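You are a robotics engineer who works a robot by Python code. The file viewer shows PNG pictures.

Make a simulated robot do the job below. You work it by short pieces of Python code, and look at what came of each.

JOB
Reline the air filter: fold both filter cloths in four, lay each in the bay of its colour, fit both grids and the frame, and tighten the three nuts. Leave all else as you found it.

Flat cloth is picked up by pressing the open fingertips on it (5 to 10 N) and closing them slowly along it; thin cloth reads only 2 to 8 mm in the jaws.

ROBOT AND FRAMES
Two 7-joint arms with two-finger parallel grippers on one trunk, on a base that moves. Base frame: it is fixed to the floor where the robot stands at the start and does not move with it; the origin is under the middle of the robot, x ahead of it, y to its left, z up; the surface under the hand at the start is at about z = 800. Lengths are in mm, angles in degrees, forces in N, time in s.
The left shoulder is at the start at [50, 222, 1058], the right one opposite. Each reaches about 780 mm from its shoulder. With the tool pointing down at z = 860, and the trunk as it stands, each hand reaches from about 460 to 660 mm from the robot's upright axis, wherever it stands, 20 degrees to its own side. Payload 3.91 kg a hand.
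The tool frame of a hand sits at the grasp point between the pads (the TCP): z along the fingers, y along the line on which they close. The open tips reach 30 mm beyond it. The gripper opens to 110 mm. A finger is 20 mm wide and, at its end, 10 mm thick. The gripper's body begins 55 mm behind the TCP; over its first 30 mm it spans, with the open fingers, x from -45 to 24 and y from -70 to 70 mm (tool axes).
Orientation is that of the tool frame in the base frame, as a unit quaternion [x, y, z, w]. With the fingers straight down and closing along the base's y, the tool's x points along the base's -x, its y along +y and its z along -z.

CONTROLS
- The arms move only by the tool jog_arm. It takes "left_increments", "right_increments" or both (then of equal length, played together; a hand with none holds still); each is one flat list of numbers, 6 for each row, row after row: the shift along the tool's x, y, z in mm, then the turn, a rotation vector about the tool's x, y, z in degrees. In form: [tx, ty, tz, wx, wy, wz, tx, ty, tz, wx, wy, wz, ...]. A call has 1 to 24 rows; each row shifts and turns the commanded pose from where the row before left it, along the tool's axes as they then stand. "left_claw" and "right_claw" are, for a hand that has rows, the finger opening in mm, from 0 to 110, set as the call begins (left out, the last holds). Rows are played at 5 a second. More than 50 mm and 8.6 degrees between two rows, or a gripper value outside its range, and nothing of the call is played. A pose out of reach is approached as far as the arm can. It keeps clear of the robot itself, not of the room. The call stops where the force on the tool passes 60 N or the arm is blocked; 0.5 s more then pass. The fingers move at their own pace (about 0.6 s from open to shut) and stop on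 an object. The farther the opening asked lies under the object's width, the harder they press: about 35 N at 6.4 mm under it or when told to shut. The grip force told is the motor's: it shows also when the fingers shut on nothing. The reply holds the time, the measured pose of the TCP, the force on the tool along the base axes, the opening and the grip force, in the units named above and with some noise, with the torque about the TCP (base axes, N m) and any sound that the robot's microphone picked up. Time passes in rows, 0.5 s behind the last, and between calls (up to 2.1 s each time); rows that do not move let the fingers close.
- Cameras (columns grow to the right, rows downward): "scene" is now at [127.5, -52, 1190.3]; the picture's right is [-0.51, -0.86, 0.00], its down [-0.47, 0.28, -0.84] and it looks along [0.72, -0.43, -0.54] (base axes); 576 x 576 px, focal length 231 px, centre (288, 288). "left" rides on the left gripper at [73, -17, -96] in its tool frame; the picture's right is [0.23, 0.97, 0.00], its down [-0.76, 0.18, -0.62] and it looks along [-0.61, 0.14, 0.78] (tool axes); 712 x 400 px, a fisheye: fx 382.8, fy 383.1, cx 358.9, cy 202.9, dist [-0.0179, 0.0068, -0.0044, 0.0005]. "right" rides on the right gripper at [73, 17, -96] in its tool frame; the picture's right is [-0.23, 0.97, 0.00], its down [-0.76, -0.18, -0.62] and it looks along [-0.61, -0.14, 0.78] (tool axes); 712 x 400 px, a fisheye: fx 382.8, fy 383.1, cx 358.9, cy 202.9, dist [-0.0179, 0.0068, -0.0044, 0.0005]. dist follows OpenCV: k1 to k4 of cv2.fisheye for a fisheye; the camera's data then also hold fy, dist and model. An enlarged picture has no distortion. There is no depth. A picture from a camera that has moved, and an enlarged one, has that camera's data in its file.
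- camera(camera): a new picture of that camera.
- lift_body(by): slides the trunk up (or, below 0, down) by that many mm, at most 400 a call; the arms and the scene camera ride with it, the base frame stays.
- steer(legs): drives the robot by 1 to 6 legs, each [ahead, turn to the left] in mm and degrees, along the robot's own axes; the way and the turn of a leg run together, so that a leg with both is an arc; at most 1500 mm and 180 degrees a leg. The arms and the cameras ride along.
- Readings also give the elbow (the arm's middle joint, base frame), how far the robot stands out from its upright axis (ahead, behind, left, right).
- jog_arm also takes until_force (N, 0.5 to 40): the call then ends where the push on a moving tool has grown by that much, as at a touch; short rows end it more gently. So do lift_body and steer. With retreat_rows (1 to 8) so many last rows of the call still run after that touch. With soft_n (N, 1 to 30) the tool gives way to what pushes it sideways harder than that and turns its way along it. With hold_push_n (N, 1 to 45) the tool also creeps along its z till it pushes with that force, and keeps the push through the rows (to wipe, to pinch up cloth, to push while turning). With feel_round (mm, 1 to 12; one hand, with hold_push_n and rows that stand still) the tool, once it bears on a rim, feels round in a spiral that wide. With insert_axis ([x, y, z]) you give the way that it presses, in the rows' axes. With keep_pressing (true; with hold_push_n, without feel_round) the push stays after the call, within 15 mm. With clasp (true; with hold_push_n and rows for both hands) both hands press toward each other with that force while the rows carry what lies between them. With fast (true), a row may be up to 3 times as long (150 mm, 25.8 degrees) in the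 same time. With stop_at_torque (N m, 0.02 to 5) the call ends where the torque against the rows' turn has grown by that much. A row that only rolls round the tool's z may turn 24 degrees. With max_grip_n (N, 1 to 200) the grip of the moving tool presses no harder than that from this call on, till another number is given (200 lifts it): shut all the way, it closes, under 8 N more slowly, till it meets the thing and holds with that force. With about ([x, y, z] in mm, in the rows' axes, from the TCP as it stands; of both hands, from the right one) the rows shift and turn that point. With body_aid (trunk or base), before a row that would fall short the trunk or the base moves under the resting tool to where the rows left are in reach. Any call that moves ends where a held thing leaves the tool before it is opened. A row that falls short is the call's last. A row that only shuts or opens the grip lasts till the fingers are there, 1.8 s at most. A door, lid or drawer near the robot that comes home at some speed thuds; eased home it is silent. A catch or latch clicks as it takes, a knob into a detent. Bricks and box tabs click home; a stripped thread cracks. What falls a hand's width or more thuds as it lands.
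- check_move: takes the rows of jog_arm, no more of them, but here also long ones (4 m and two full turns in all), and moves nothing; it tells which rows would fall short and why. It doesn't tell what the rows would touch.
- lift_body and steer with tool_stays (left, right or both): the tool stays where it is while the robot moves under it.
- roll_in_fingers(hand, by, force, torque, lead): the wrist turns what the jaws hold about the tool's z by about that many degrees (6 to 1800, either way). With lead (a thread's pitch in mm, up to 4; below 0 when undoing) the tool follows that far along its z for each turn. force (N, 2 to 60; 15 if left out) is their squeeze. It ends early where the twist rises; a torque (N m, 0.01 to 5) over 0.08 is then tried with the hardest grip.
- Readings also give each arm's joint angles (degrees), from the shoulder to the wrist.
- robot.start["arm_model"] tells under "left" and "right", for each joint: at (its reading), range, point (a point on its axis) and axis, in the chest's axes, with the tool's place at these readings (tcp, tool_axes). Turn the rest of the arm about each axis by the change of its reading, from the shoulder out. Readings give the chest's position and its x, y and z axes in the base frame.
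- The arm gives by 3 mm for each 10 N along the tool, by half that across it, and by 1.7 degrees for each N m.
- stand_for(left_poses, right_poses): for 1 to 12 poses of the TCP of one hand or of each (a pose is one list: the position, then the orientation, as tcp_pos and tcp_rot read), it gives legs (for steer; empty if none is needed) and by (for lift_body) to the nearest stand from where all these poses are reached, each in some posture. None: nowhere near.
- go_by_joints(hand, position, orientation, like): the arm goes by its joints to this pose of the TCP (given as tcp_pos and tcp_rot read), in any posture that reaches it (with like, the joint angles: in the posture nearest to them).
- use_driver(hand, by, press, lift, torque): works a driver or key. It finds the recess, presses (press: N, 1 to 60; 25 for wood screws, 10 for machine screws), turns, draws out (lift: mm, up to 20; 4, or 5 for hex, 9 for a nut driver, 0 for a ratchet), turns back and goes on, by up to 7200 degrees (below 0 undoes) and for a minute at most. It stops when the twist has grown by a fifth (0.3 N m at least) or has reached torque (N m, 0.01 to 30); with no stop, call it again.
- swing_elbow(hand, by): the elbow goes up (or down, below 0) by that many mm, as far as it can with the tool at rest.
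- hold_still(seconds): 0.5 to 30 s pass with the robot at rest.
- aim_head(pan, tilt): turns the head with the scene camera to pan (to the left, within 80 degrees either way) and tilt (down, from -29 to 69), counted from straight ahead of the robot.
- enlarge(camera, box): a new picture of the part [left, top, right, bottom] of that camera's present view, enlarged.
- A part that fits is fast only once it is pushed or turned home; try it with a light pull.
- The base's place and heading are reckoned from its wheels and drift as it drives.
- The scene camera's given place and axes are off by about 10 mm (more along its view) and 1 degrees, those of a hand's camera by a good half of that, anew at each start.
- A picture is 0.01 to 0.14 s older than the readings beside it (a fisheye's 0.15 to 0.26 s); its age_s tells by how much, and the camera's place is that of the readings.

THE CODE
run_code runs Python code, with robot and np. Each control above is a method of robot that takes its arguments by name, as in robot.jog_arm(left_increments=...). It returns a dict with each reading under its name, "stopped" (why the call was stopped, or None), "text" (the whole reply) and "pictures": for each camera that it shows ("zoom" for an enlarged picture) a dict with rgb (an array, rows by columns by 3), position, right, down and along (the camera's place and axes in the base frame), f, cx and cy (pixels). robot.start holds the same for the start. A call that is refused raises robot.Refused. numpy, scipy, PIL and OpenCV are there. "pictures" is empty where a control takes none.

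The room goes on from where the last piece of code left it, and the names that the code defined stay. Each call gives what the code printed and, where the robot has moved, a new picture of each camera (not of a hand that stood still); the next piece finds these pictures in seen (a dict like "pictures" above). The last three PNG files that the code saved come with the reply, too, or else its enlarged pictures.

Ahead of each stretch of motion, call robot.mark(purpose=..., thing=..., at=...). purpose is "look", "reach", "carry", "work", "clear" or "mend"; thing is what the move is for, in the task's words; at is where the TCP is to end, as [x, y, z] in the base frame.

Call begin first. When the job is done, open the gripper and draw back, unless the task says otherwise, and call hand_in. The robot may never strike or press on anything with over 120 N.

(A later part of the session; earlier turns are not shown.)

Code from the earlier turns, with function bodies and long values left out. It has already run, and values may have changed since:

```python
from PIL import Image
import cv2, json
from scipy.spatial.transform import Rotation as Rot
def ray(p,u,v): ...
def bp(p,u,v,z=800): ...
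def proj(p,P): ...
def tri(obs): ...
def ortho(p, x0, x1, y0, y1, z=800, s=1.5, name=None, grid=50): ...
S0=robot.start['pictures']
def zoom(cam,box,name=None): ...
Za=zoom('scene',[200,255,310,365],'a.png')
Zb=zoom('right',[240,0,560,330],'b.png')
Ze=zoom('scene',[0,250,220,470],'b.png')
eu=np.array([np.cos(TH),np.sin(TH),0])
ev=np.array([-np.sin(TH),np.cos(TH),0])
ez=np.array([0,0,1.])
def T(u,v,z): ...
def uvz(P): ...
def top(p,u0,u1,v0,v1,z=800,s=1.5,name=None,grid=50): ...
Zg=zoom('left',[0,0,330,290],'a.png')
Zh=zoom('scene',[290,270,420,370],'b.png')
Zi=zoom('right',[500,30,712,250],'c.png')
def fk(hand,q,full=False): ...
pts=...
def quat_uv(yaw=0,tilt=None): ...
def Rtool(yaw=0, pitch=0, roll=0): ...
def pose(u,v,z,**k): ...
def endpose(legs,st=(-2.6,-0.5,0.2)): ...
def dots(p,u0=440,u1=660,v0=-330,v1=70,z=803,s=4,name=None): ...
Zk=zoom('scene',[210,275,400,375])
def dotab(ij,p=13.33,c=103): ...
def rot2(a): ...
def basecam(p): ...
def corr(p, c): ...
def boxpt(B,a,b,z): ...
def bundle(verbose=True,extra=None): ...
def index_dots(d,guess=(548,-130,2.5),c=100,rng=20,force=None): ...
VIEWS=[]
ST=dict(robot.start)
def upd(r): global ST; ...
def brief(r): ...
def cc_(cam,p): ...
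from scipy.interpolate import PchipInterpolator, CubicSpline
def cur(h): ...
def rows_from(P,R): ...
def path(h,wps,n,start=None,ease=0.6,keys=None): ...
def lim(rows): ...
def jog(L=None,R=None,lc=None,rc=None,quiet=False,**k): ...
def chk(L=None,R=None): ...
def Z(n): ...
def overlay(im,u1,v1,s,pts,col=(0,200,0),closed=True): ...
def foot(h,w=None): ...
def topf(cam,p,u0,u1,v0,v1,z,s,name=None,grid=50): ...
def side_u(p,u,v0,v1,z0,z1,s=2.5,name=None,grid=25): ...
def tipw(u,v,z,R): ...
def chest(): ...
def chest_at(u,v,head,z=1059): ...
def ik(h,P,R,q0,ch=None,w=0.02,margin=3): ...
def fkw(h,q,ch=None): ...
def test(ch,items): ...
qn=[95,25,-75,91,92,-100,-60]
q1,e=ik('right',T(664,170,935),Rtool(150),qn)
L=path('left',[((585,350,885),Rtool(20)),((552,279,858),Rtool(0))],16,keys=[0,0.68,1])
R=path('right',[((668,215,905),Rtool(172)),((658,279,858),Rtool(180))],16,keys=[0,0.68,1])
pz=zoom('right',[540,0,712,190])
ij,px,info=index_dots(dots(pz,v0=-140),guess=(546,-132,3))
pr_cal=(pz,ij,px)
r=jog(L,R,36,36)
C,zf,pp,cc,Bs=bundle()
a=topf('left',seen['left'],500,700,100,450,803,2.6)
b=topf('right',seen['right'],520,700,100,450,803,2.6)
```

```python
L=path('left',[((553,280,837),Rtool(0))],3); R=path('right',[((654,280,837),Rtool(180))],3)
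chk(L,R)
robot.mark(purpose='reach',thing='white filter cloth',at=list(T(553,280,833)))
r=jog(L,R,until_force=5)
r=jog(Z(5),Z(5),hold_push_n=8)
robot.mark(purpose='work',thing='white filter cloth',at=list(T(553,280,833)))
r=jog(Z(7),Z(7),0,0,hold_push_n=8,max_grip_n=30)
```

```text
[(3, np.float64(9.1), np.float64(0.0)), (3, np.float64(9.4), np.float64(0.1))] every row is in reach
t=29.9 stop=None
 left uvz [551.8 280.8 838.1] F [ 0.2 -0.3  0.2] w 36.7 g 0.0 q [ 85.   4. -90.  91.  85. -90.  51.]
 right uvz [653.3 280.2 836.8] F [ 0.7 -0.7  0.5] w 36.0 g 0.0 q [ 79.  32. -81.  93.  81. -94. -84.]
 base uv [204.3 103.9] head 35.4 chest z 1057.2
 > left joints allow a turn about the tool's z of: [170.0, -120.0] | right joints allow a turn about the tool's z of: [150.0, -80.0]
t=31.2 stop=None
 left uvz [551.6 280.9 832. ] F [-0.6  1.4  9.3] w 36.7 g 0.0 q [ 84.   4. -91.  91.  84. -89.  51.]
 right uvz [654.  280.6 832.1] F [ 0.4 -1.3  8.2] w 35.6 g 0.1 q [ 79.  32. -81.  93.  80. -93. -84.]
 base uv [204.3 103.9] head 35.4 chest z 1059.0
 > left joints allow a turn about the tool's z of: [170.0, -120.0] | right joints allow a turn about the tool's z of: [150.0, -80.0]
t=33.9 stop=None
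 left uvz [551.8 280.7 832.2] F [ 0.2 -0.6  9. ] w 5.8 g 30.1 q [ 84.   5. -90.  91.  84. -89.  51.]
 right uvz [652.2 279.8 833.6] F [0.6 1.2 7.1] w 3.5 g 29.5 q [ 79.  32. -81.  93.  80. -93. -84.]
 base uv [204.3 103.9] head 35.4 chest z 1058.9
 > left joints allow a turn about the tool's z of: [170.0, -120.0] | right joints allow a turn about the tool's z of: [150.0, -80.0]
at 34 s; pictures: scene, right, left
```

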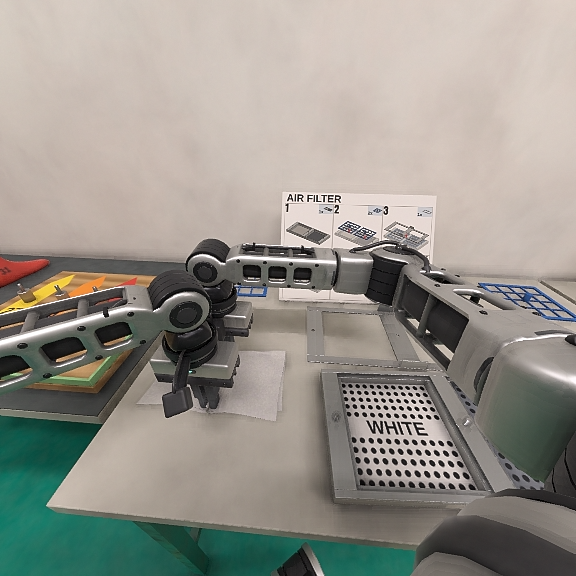

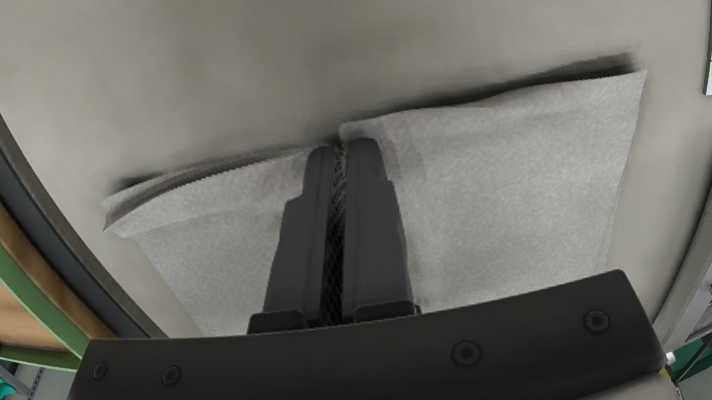

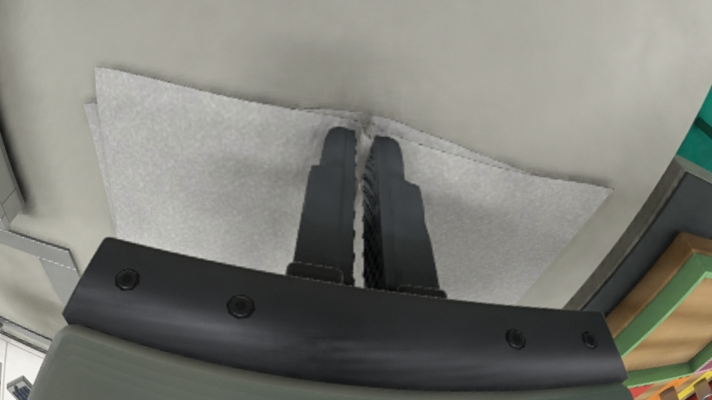

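```python
p=zoom('left',[300,80,430,210],'a.png')
a=topf('left',seen['left'],500,700,100,450,803,2.6); b=topf('right',seen['right'],520,700,100,450,803,2.6)
Image.fromarray(np.vstack([b,a])).save('b.png')
# box geometry from the calibrated start views
def toab(P,B): 
    q=uvz(P); ab=(q[...,:2]-B[:2])@rot2(B[2]); return np.concatenate([ab,q[...,2:3]],-1)
cm={id(Za):'scene',id(Zh):'scene',id(Ze):'scene',id(Zk):'scene',id(Zb):'right',id(Zi):'right',id(Zg):'left',id(S0['left']):'left'}
for k,o in pts.items():
    X,e=tri([(cc_(cm[id(p)],p),u,v) for p,u,v in o]); print(k,toab(X,Bs[0]),np.round(e,1))
def topb(cam,p,B,a0,a1,b0,b1,z,s,name=None,grid=20):
    p=cc_(cam,p)
    A_,B_=np.meshgrid(np.arange(a1,a0,-1/s),np.arange(b1,b0,-1/s),indexing='ij')
    P=boxpt(B,A_,B_,np.full(A_.shape,float(z))); uv=proj(p,P).astype(np.float32)
    im=np.ascontiguousarray(cv2.remap(p['rgb'],uv[...,0],uv[...,1],cv2.INTER_CUBIC))
    if grid:
        for x in range(int(np.ceil(a0/grid))*grid,int(a1),grid):
            r=int(round((a1-x)*s)); cv2.putText(im,str(x),(0,r+4),0,0.4,(255,0,0),1)
            for y in range(int(np.ceil(b0/grid))*grid,int(b1),grid):
                cv2.drawMarker(im,(int(round((b1-y)*s)),r),(255,0,0),cv2.MARKER_CROSS,5,1)
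        for y in range(int(np.ceil(b0/grid))*grid,int(b1),grid):
            cv2.putText(im,str(y),(int(round((b1-y)*s))-14,12),0,0.4,(255,0,0),1)
    if name: Image.fromarray(im).save(name)
    return im
im=topb('right',Zb,Bs[0],-115,115,-235,35,824,3.5,'c.png')
```

```text
studM [ -6.8   4.5 835.8] [4.3 4.3]
studL [ -0.8 203.5 835.1] [1.  1.9 2. ]
studR [   0.8 -202.7  835.7] [0.5 0.5]
holeM [216.3  19.9 799.6] [0.1 0.1]
holeR [ 207.2 -182.   799.8] [0.3 0.2 0.1]
holeR_hands [ 207.1 -182.   800. ] [0.2 0.2]
boxFR [ -94.4 -215.4  823.7] [0.2 0.2]
boxFL [-95.2 216.4 822.4] [0.9 0.9]
greyFarL [ 170.5 -243.   796.7] [0.5 0.5]
whiteNearR [-88.5 283.1 797.6] [0.3 0.5 0.3]
whiteNearR_h [-88.3 283.5 797.6] [0.1 0.1]
barFL [-86.   14.1 822.6] [0.1 0.1]
barFR [-85.2 -14.9 821.9] [1. 1.]
barBR [ 84.8 -13.7 823.7] [0.2 0.2]
at 34 s; pictures: a.png, b.png, c.png
```

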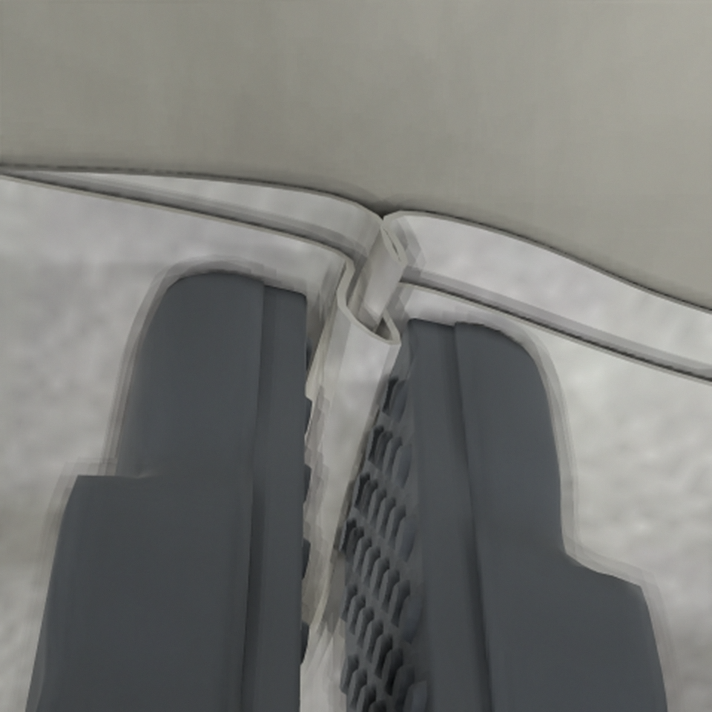

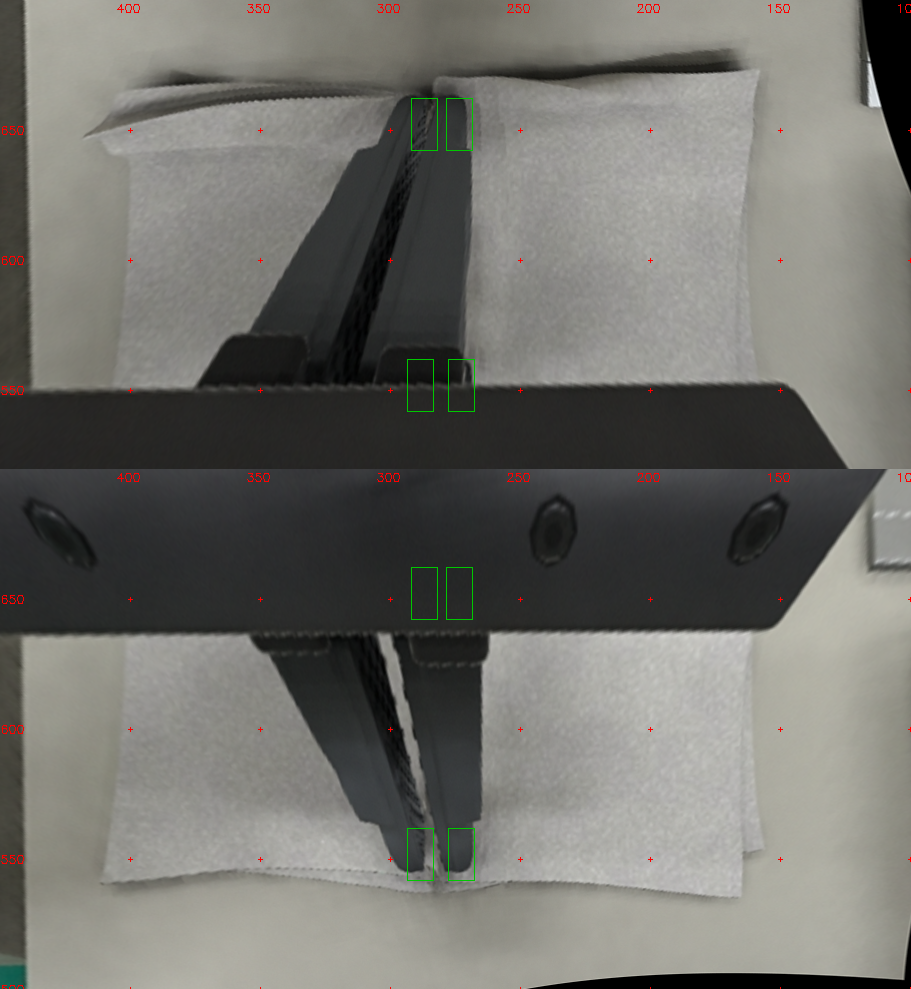

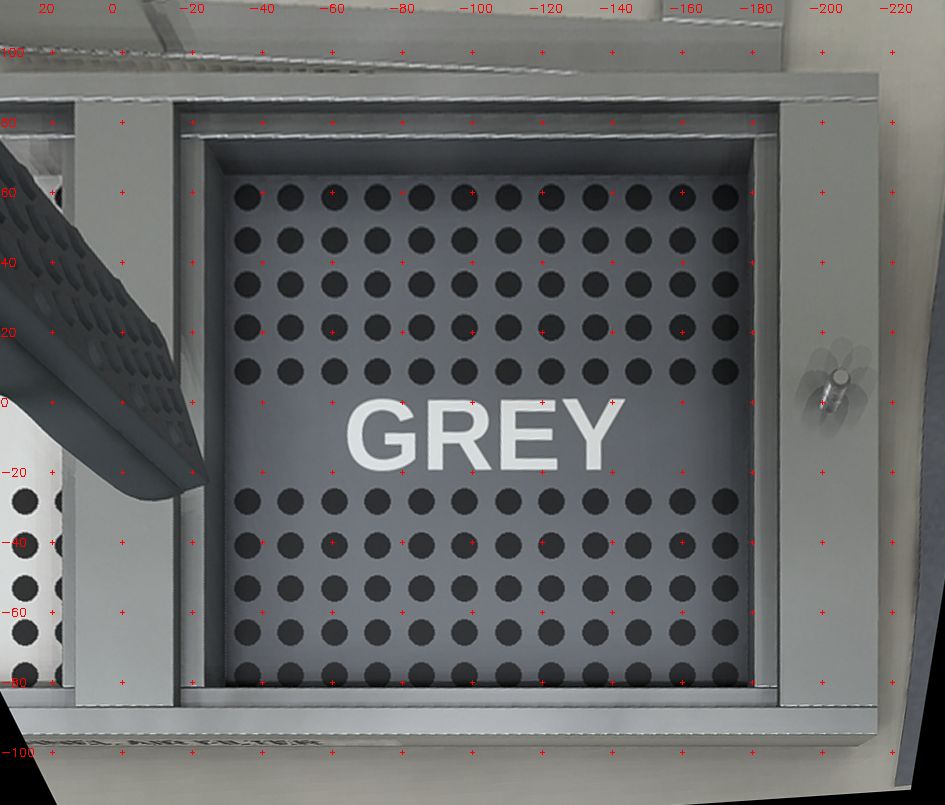

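```python
def pair(c,yaw,half,tilt=0,tip=False):
    """c: centre (u,v,z); yaw: direction of laying (deg from +u); left hand on the left of it, cameras outward; tilt>0 leans the hands forward"""
    Ry=Rot.from_euler('z',yaw,degrees=True); out=[]
    for sg,y in ((1,-90),(-1,90)):
        R_=Ry*Rtool(y,pitch=-tilt)
        P=T(*c)+Ry.apply(ev)*half*sg
        if tip: P=P-R_.apply([0,0,30])
        out.append((tuple(uvz(P)),R_))
    return out
def pairpath(keys_,n,ease=0.6,keys=None,first=None):
    """keys_: list of (u,v,z_tip,yaw,half,tilt); first: the present such state"""
    K=np.array([first]+list(keys_),float)
    if keys is None:
        d=np.maximum(np.linalg.norm(np.diff(K[:,:3],axis=0),axis=1)/50,np.abs(np.diff(K[:,3]))/12)+1e-3
        keys=np.concatenate([[0],np.cumsum(d)])/d.sum()
    t=np.linspace(0,1,n+1); s=np.clip((1-ease)*t+ease*(0.5-0.5*np.cos(np.pi*t)),0,1)
    Q=PchipInterpolator(keys,K)(s); res=[]
    for i,h in enumerate(('left','right')):
        W=[pair(q[:3],q[3],q[4],q[5],True)[i] for q in Q]
        P=np.array([T(*w[0]) for w in W]); Rs=[w[1] for w in W]
        P0,R0=cur(h); dP=P0-P[0]; dR=(R0*Rs[0].inv()).as_rotvec()
        P=P+np.outer(1-s,dP); Rs=[Rot.from_rotvec(dR*(1-si))*r_ for si,r_ in zip(s,Rs)]
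        res.append(rows_from(P,Rs))
    return res
def pairstate():
    (Pl,Rl),(Pr,Rr)=cur('left'),cur('right')
    a=uvz(Pl+Rl.apply([0,0,30])); b=uvz(Pr+Rr.apply([0,0,30])); c=(a+b)/2; d=a-b
    yaw=np.degrees(np.arctan2(d[1],d[0]))-90; yaw=(yaw+180)%360-180
    f=Rot.from_euler('z',yaw,degrees=True).apply(eu)
    tilt=-np.degrees(np.arcsin((Rl.apply([0,0,1])+Rr.apply([0,0,1]))@f/2))
    return np.array([*c,yaw,np.linalg.norm(d[:2])/2,tilt])
ps=pairstate(); print(ps)
hf=ps[4]+1
L,R=pairpath([(602,280,870,90,hf,0),(585,270,940,82,hf,0),(478,190,972,48,hf,0)],18,first=ps)
chk(L,R)
ql=np.array(ST['left_joint angles']); qr=np.array(ST['right_joint angles'])
for c,t in [((450,-35,972),0),((587,-28,815),20)]:
    w=pair(c,3,hf,t,True); test(chest_at(203,104,-10),[('left',*w[0]),('right',*w[1])])
```

```text
[602.1 280.4 802.9  89.7  50.2  -0.2]
[(18, np.float64(22.7), np.float64(4.5)), (18, np.float64(22.9), np.float64(4.5))] every row is in reach
   left (np.float64(447.32213867666906), np.float64(16.096637941259477), np.float64(1002.0)) [  99.    3.  -70.  112.  106. -105.   35.] 
   right (np.float64(452.67786132333106), np.float64(-86.09663794125947), np.float64(1002.0)) [ 105.   46.  -74.  132.  116. -102.  -13.] 
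   left (np.float64(594.5686811748492), np.float64(23.633636478918397), np.float64(843.1907786235772)) [ 79.  12. -82.  82.  98. -97.  -6.] 
   right (np.float64(599.9244038215112), np.float64(-78.55963940360053), np.float64(843.1907786235772)) [  80.   26.  -82.   86.   96. -106.  -41.]
at 34 s; pictures: scene
```

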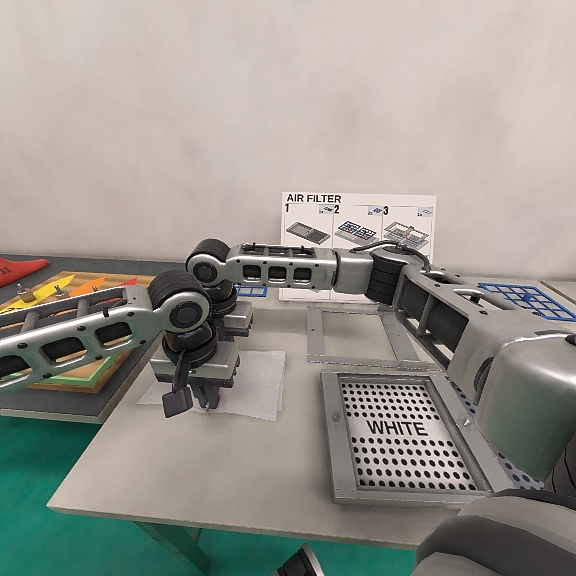

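```python
L,R=pairpath([(602,280,870,90,hf,0),(585,270,940,82,hf,0),(466,178,970,48,hf,0)],18,first=ps)
chk(L,R)
robot.mark(purpose='work',thing='white filter cloth',at=list(T(*pair((466,178,970),48,hf,0,True)[0][0])))
r=jog(L,R)
```

```text
[(18, np.float64(23.9), np.float64(4.3)), (18, np.float64(24.2), np.float64(4.3))] every row is in reach
t=38.0 stop=None
 left uvz [428.  211.9 996.6] F [1.2 0.3 0.5] w 2.6 g 35.3 q [105.   4. -76. 113. 110. -98.  35.]
 right uvz [506.7 144.3 996.4] F [ 0.1  0.4 -0.9] w 3.5 g 29.2 q [110.  47. -79. 134. 118. -98. -12.]
 base uv [204.3 103.9] head 35.4 chest z 1059.9
 > left joints allow a turn about the tool's z of: [170.0, -150.0] | right joints allow a turn about the tool's z of: [150.0, -160.0]
at 38 s; pictures: scene, right, left
```

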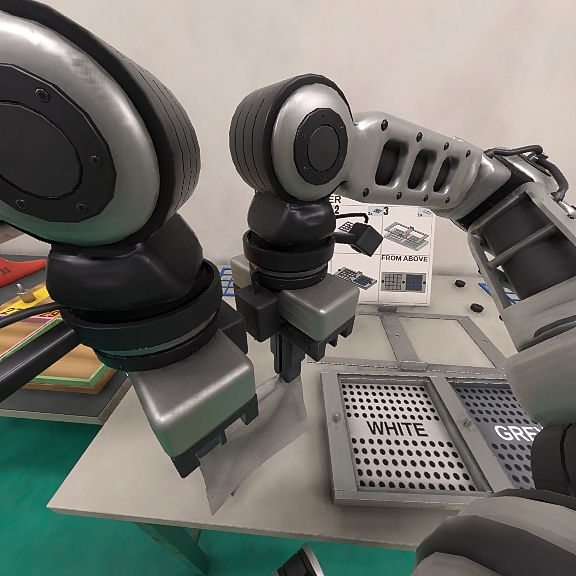

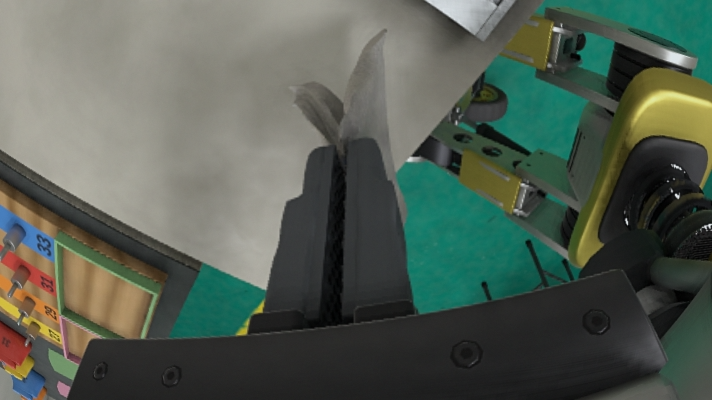

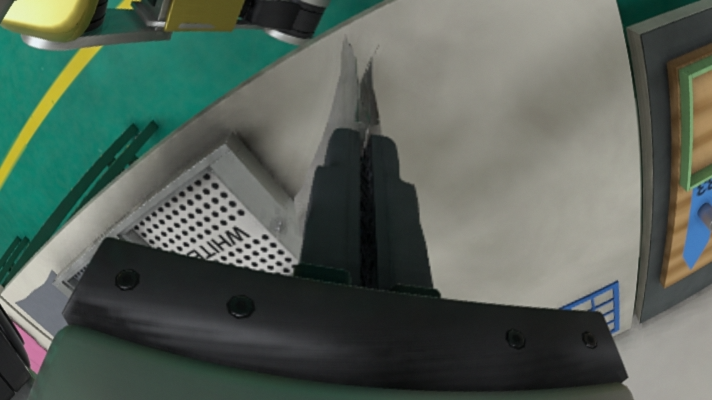

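```python
p1=zoom('left',[295,20,425,150],'a.png')
p2=zoom('right',[270,15,420,165],'b.png')
p3=zoom('scene',[175,360,335,520],'c.png')
pz=zoom('left',[110,130,310,290])
ij,px,info=index_dots(dots(pz,v0=-140),guess=(542,-131,3)); print(info); pl_cal=(pz,ij,px)
```

```text
(array([ 545.2, -130.3]), 0.12, 60, 60, [(1, 0, 10)])
at 39 s; pictures: a.png, b.png, c.png
```

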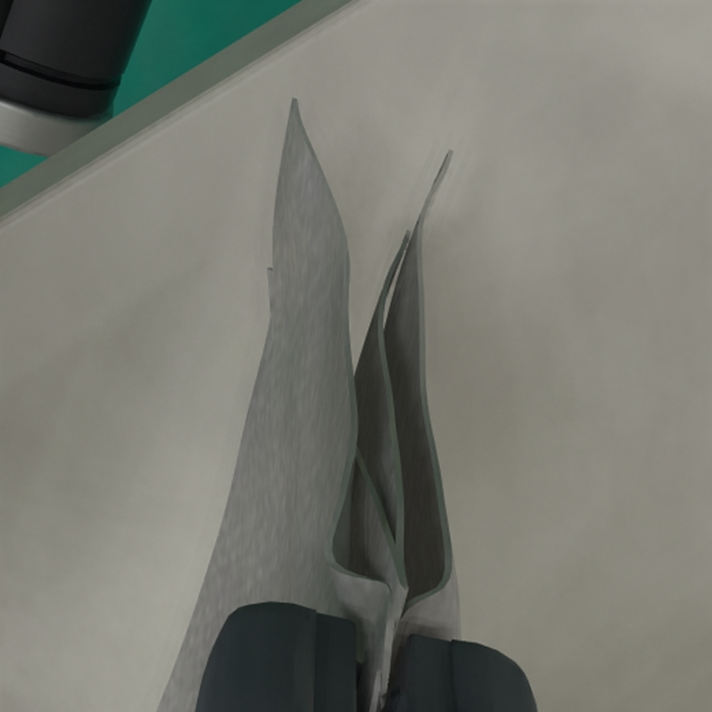

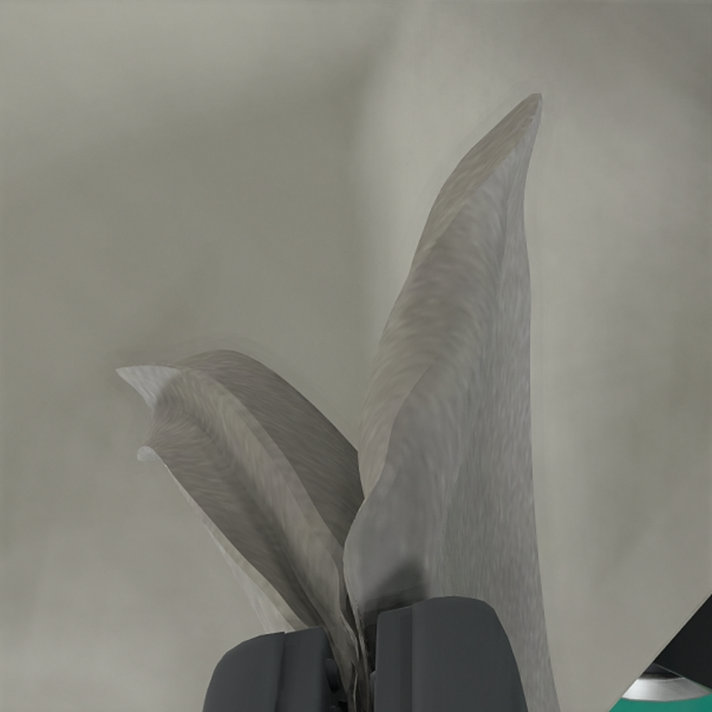

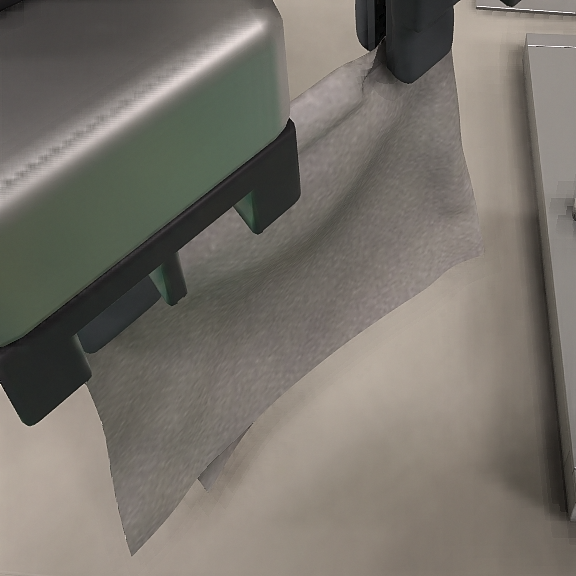

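```python
VIEWS.append(('left',*pl_cal,1))
def extra(C,zf):
    o=[]
    for k in ('whiteNearR','greyFarL'):
        X,e=tri([(corr(p,C[cm[id(p)]]),u,v) for p,u,v in pts[k]]); o.append((X[2]-801.5)/0.8)
    return np.array(o)
C,zf,pp,cc,Bs=bundle(extra=extra); CAL=C
def on_sphere(cam,p,u,v,c,rad):
    p=cc_(cam,p); d=ray(p,u,v); o=p['position']-c; b=o@d
    return p['position']+d*(-b+np.sqrt(max(b*b-o@o+rad*rad,0)))
ps=pairstate(); print(ps)
f=Rot.from_euler('z',ps[3],degrees=True).apply(eu); l=np.cross(ez,f)
for h,p,pxs in (('right',p2,[(118,370),(541,95)]),('left',p1,[(294,98),(450,150),(408,230)])):
    P,R_=cur(h); tip=P+R_.apply([0,0,30])
    for u,v in pxs:
        X=on_sphere(h,p,u,v,tip,122)-tip; print(h,'fwd %.0f left %.0f up %.0f'%(X@f,X@l,X[2]))
print(tri([(cc_('left',p1),294,98),(cc_('scene',p3),134,555)]),tri([(cc_('right',p2),541,95),(cc_('scene',p3),484,255)]))
```

```text
scene [ 3.49  1.14 -1.5  -0.04  0.49 -0.91] +- [0.88 1.16 1.47 0.06 0.14 0.11]
left [ 0.01  0.18 -5.22  0.2   0.1  -0.44] +- [0.73 0.93 1.35 0.07 0.11 0.14]
right [ 4.03 -3.87  3.1   0.37  0.02  0.32] +- [0.92 1.06 1.15 0.07 0.11 0.14]
zf,p,c [806.65  13.18  99.58] [1.22 0.04 0.32] box [[ 541.3  -131.      2.77]
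 [ 543.66 -128.73    3.35]] [0.73 0.65 0.16] rms px 0.18363556047362797
E [0.09 0.29 0.7  0.02 0.04 0.04]
[467.2 178.  966.5  49.3  52.    0.3]
right fwd 43 left 4 up -114
right fwd -27 left -16 up -118
left fwd -12 left 18 up -120
left fwd 9 left 16 up -121
left fwd 7 left 5 up -122
(array([455.3,  63.5, 849.7]), [0.02711106492484188, 0.02711106492482349]) (array([509.3, -66. , 849.6]), [0.7102934210650983, 0.710293421065116])
at 39 s; pictures: none, as the robot has not moved
```

```python
robot.mark(purpose='carry',thing='white filter cloth',at=list(T(438,20,997)))
r=upd(robot.steer(legs=[[0,-45]])); brief(r); print(pairstate())
```

```text
t=42.0 stop=None
 left uvz [436.9  19.  996.4] F [-0.5 -0.5 -0.3] w 2.6 g 35.0 q [105.   4. -76. 113. 110. -98.  35.]
 right uvz [441.9 -82.  997.2] F [0.4 0.4 0.7] w 3.4 g 29.3 q [110.  47. -79. 134. 118. -98. -12.]
 base uv [203.3 105.6] head -10.2 chest z 1059.4
[439.2 -31.5 966.8   2.8  50.7   0.3]
at 42 s; pictures: scene, right, left
```

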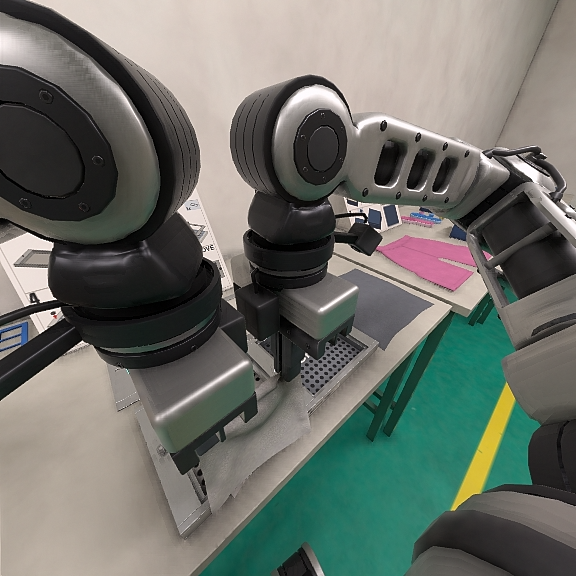

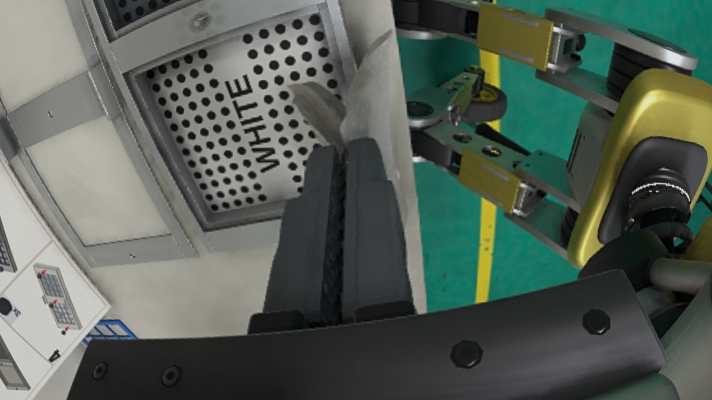

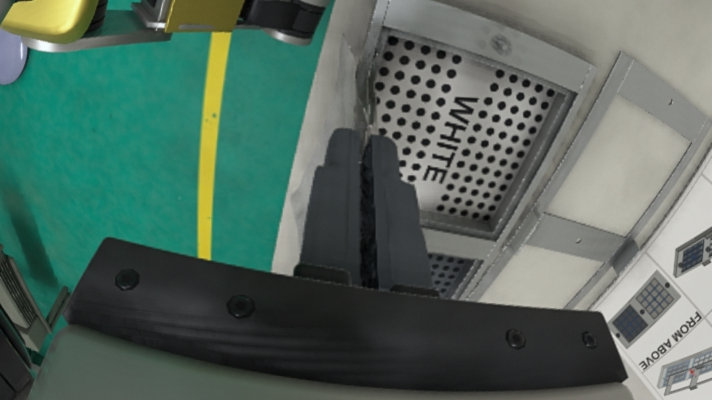

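```python
for cam,box in (('left',[370,10,590,230]),('right',[130,0,360,230])):
    pz=zoom(cam,box); ij,px,info=index_dots(dots(pz,v0=-140),guess=(543,-129,3),rng=8); print(info); VIEWS.append((cam,pz,ij,px,2))
C,zf,pp,cc,Bs=bundle(extra=extra); CAL=C
B=Bs[2]
def bay(B,a,b,z): return tuple(uvz(boxpt(B,a,b,z)))
ps=pairstate(); hf=51.2; bw=99.6-1.5
print(toab(T(*ps[:3]),B))
L,R=pairpath([(*bay(B,60,bw,968),B[2],hf,0),(*bay(B,126,bw,958),B[2],hf,0),(*bay(B,136,bw,938),B[2],hf,0)],12,first=ps,keys=[0,0.55,0.83,1]); chk(L,R)
```

```text
(array([ 539.3, -141.3]), 0.12, 91, 91, [(1, 0, 11)])
(array([ 546.7, -131.6]), 0.12, 83, 83, [(1, 0, 11)])
scene [ 3.31  1.31 -1.89 -0.03  0.56 -0.87] +- [0.87 1.09 1.5  0.07 0.13 0.11]
left [ 0.22 -0.29 -5.44  0.19  0.05 -0.37] +- [0.72 0.87 1.27 0.06 0.11 0.14]
right [ 3.86 -4.47  2.41  0.35 -0.04  0.37] +- [0.84 1.   1.11 0.06 0.11 0.13]
zf,p,c [806.41  13.19  99.65] [1.22 0.04 0.33] box [[ 540.88 -131.4     2.69]
 [ 543.32 -128.95    3.28]
 [ 538.26 -136.53    1.9 ]] [0.7  0.6  0.16] rms px 0.19573008744833956
E [0.35 0.59 0.64 0.03 0.05 0.06]
[-95.5 108.3 966.8]
[(12, np.float64(29.5), np.float64(0.2)), (12, np.float64(29.4), np.float64(0.2))] every row is in reach
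at 43 s; pictures: scene, 105_zoom.png, 106_zoom.png
```

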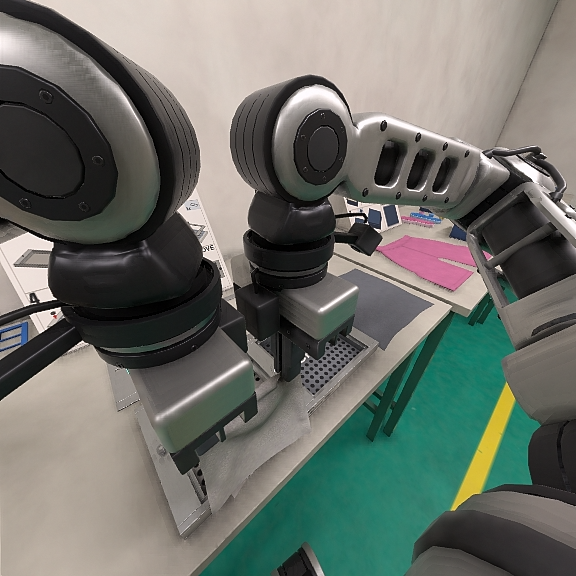

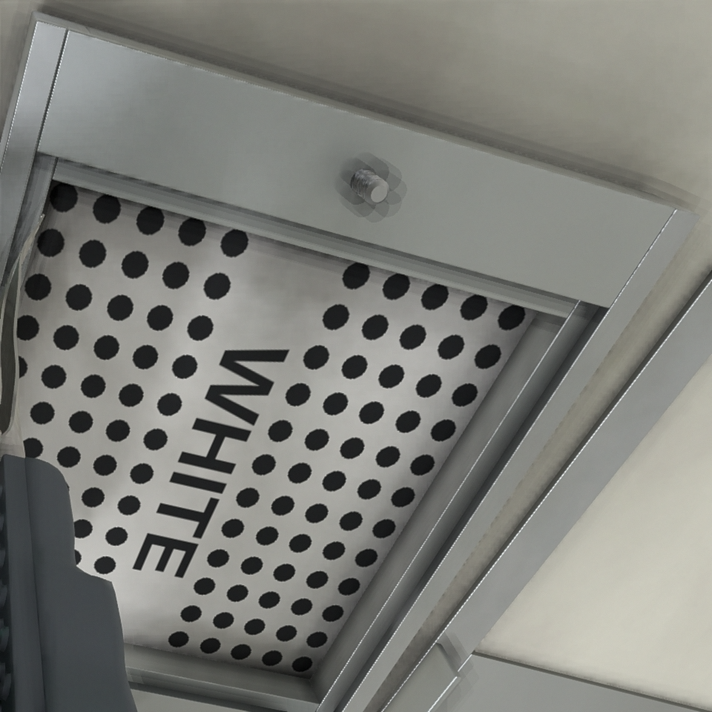

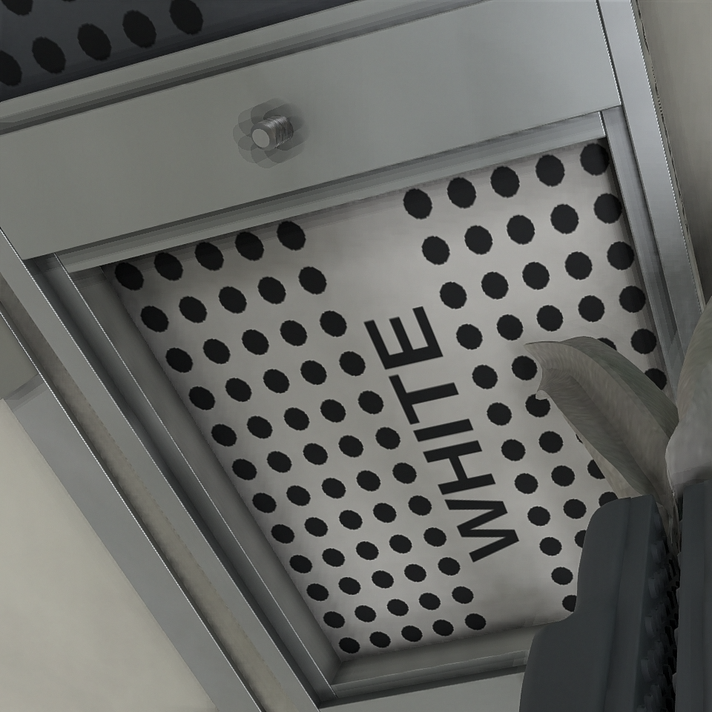

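```python
bw=98.6
K=[(60,968,0),(124,959,0),(134,938,0),(100,928,0),(60,913,-3),(20,888,-8),(-15,857,-14),(-40,830,-18),(-52,819,-20)]
L,R=pairpath([(*bay(B,a,bw,z),B[2],hf,t) for a,z,t in K],24,first=ps,ease=0.35,keys=[0,0.2,0.31,0.39,0.48,0.58,0.70,0.82,0.93,1]); chk(L,R)
robot.mark(purpose='carry',thing='white filter cloth',at=list(T(*pair(bay(B,-52,bw,819),B[2],hf,-20,True)[0][0])))
r=jog(L,R)
print(toab(T(*pairstate()[:3]),B),pairstate())
a=topb('left',r['pictures']['left'],B,-110,110,-10,210,812,2.5); b=topb('right',r['pictures']['right'],B,-110,110,-10,210,812,2.5)
Image.fromarray(np.hstack([a,b])).save('a.png')
```

```text
[(24, np.float64(31.0), np.float64(2.3)), (24, np.float64(31.0), np.float64(2.3))] right hand would fall short: row 22, 23, 24 (row 22: joint 4 at its end (1 is at the shoulder); short by 4.0 mm and 0.0 degrees; the last pose is in reach with the trunk moved by 100.0 mm; with body_aid the robot looks for a place from which the rows are in reach)
t=47.8 stop=None
 left uvz [480.9  10.  856.9] F [ 0.2 -0.5 -0.5] w 2.6 g 34.7 q [ 97.  -0. -99. 119.  78. -91.  41.]
 right uvz [488.3 -90.9 857.3] F [-0.2  0.6 -0.2] w 3.4 g 29.2 q [ 90.  51. -96. 144.  68. -84.  -8.]
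 base uv [203.3 105.6] head -10.2 chest z 1060.0
 > right hand out of reach, approached as far as the arm can: row 22 (row 22: joint 4 at its end (1 is at the shoulder); short by 4.0 mm and 0.0 degrees) | left joints allow a turn about the tool's z of: [170.0, -140.0] | right joints allow a turn about the tool's z of: [150.0, -170.0]
[-41.2  97.8 828.6] [493.9 -40.1 828.6   4.   50.6 -17.9]
Traceback (most recent call last):
  File "code42", line 8, in <module>
    a=topb('left',r['pictures']['left'],B,-110,110,-10,210,812,2.5); b=topb('right',r['pictures']['right'],B,-110,110,-10,210,812,2.5)
                  ~~~~~~~~~~~~~^^^^^^^^
KeyError: 'left'
at 48 s; pictures: scene, right, left
```

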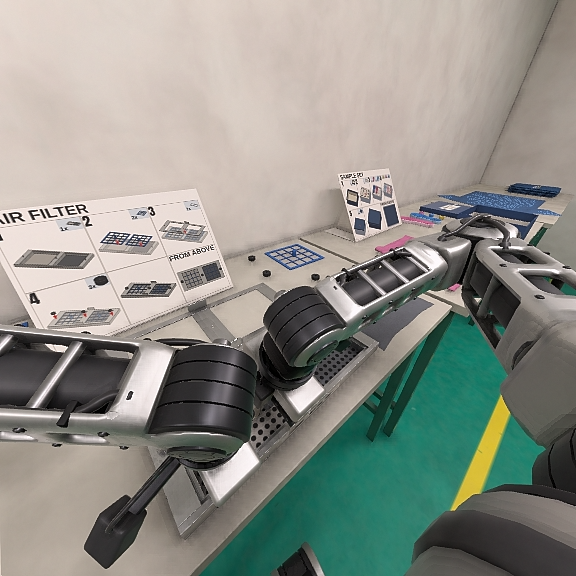

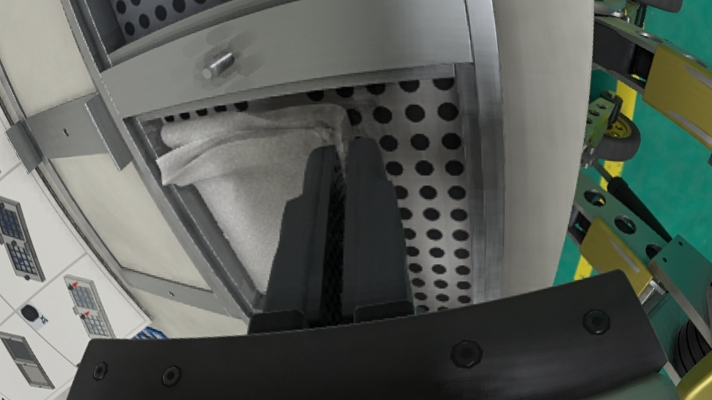

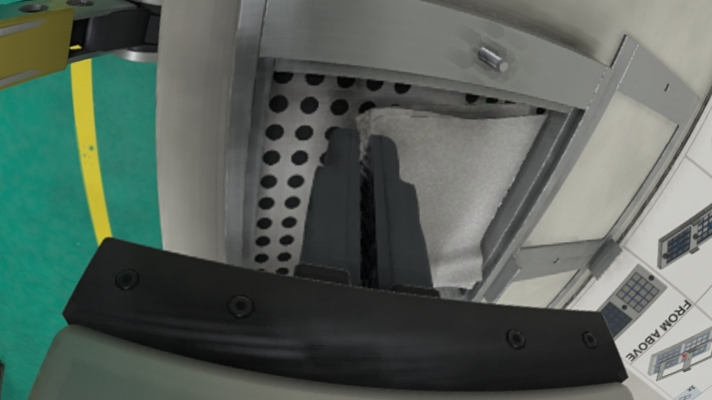

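```python
def pic(cam): return robot.camera(camera=cam)['pictures'][cam]
def ok(L=None,R=None):
    a={}
    if L is not None: a['left_increments']=L
    if R is not None: a['right_increments']=R
    t=robot.check_move(**a)['text']; good=t.startswith('every row is in reach')
    lm=[lim(x) for x in (L,R) if x is not None]
    print([tuple(map(float,l)) for l in lm],t); assert good
L,R=pairpath([(*bay(B,-53,bw,818),B[2],hf,-12)],4,first=pairstate()); ok(L,R)
r=jog(L,R,until_force=6)
print(toab(T(*pairstate()[:3]),B),pairstate())
a=topb('left',pic('left'),B,-110,110,-10,210,812,2.5); b=topb('right',pic('right'),B,-110,110,-10,210,812,2.5)
Image.fromarray(np.hstack([a,b])).save('a.png')
```

```text
[(4.0, 3.7, 2.0), (4.0, 4.6, 1.8)] every row is in reach
t=50.3 stop=None
 left uvz [474.7  12.9 847.5] F [ 0.2 -1.   0. ] w 2.6 g 34.4 q [ 94.   2. -98. 117.  80. -89.  38.]
 right uvz [477.4 -90.8 846.3] F [-0.   0.1  1.1] w 3.4 g 29.4 q [ 89.  51. -96. 142.  72. -84. -10.]
 base uv [203.3 105.6] head -10.2 chest z 1060.0
 > left joints allow a turn about the tool's z of: [170.0, -140.0] | right joints allow a turn about the tool's z of: [150.0, -170.0]
[-52.6  99.8 817.6] [482.4 -38.5 817.6   1.5  51.9 -12.2]
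at 50 s; pictures: scene, right, left, a.png
```

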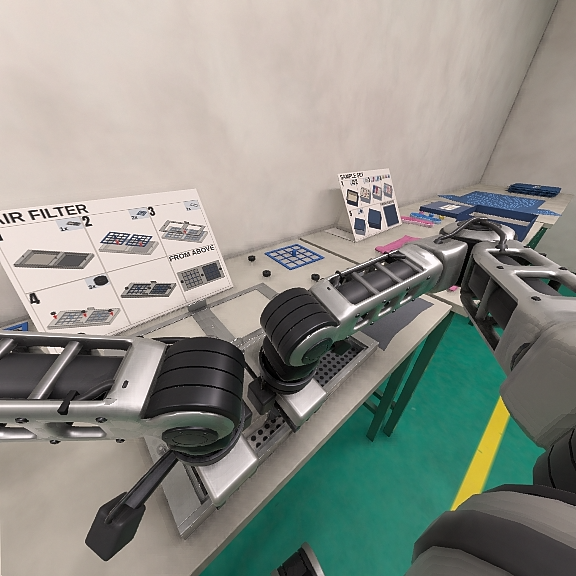

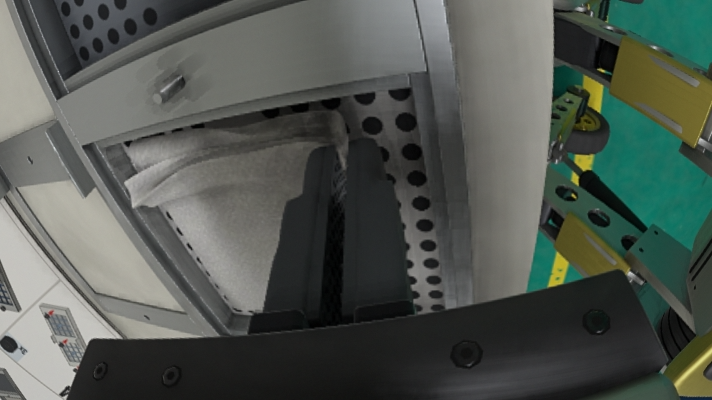

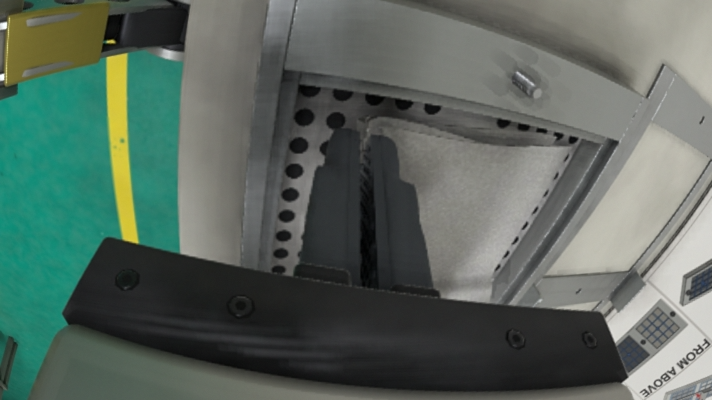

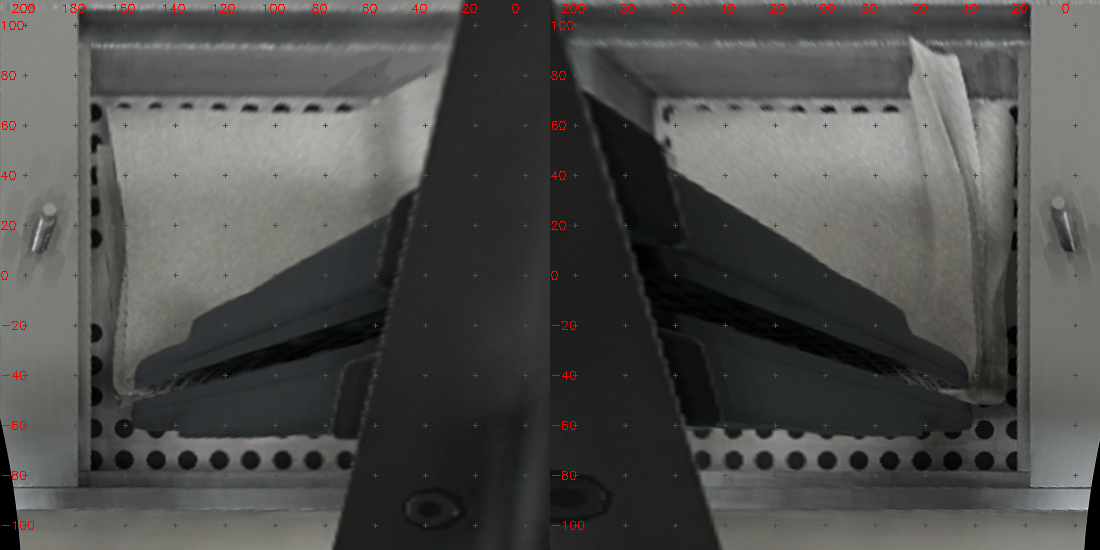

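```python
p1=zoom('right',[90,90,270,270],'a.png'); p2=zoom('left',[420,190,580,350],'b.png'); p3=zoom('scene',[225,330,345,450],'c.png')
```

```text
at 50 s; pictures: a.png, b.png, c.png
```

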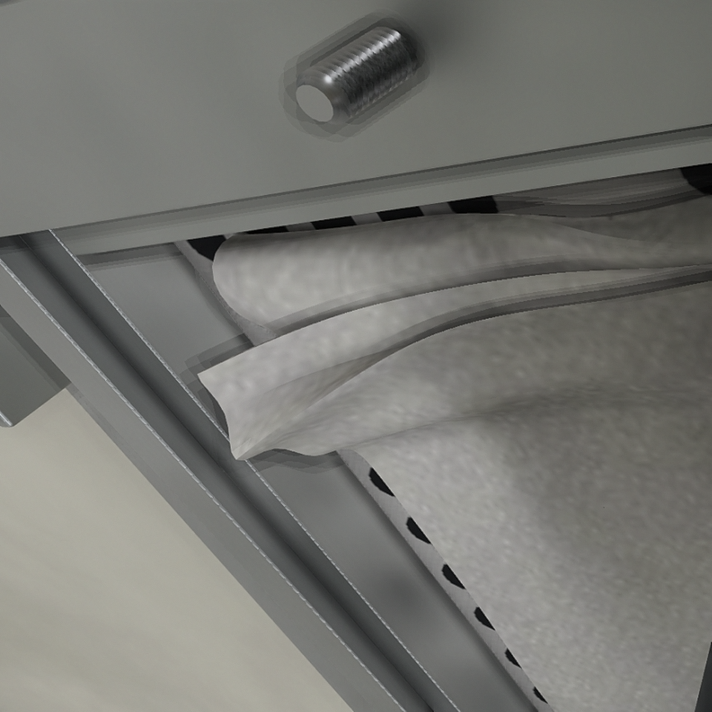

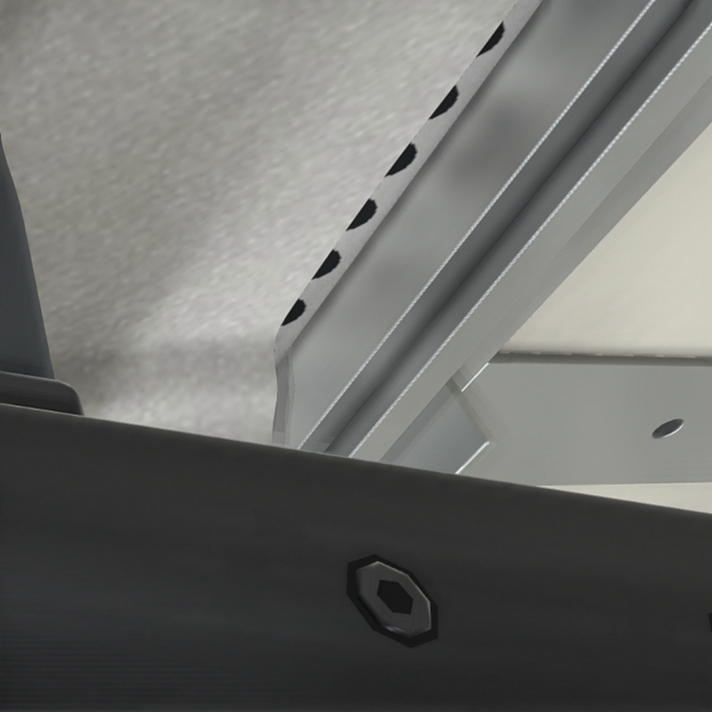

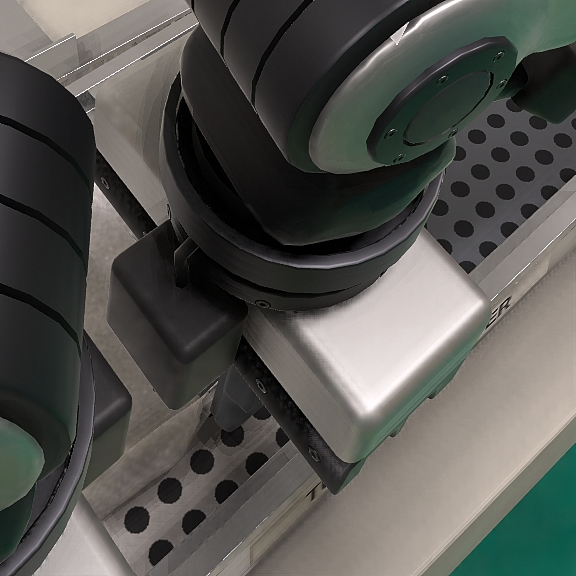

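```python
L,R=pairpath([(*bay(B,-56,bw,826),B[2],hf+1,-10),(*bay(B,-63,bw,838),B[2],hf+2,-6),(*bay(B,-64,bw,865),B[2],hf+8,0),(*bay(B,-50,bw-10,925),B[2],hf+30,0)],9,first=pairstate(),keys=[0,0.2,0.4,0.62,1])
L=Z(2)+L; R=Z(2)+R; ok(L,R)
robot.mark(purpose='clear',thing='white filter cloth',at=list(T(*pair(bay(B,-50,bw-10,925),B[2],hf+30,0,True)[0][0])))
r=jog(L,R,16,16)
a=topb('left',pic('left'),B,-110,110,-10,210,812,2.5); b=topb('right',pic('right'),B,-110,110,-10,210,812,2.5)
Image.fromarray(np.hstack([a,b])).save('a.png')
```

```text
[(11.0, 20.6, 4.8), (11.0, 22.0, 4.8)] every row is in reach
t=57.8 stop=None
 left uvz [483.9  31.7 954.2] F [ 0.3  0.5 -0.6] w 15.7 g 0.0 q [ 99.  11. -81. 114. 102. -96.  26.]
 right uvz [ 488.8 -131.2  957.3] F [-0.4  0.1  0.3] w 16.0 g 0.1 q [103.  55. -85. 129. 106. -98. -26.]
 base uv [203.3 105.6] head -10.2 chest z 1061.2
 > left joints allow a turn about the tool's z of: [200.0, -190.0] | right joints allow a turn about the tool's z of: [200.0, -150.0]
at 58 s; pictures: scene, right, left, a.png
```

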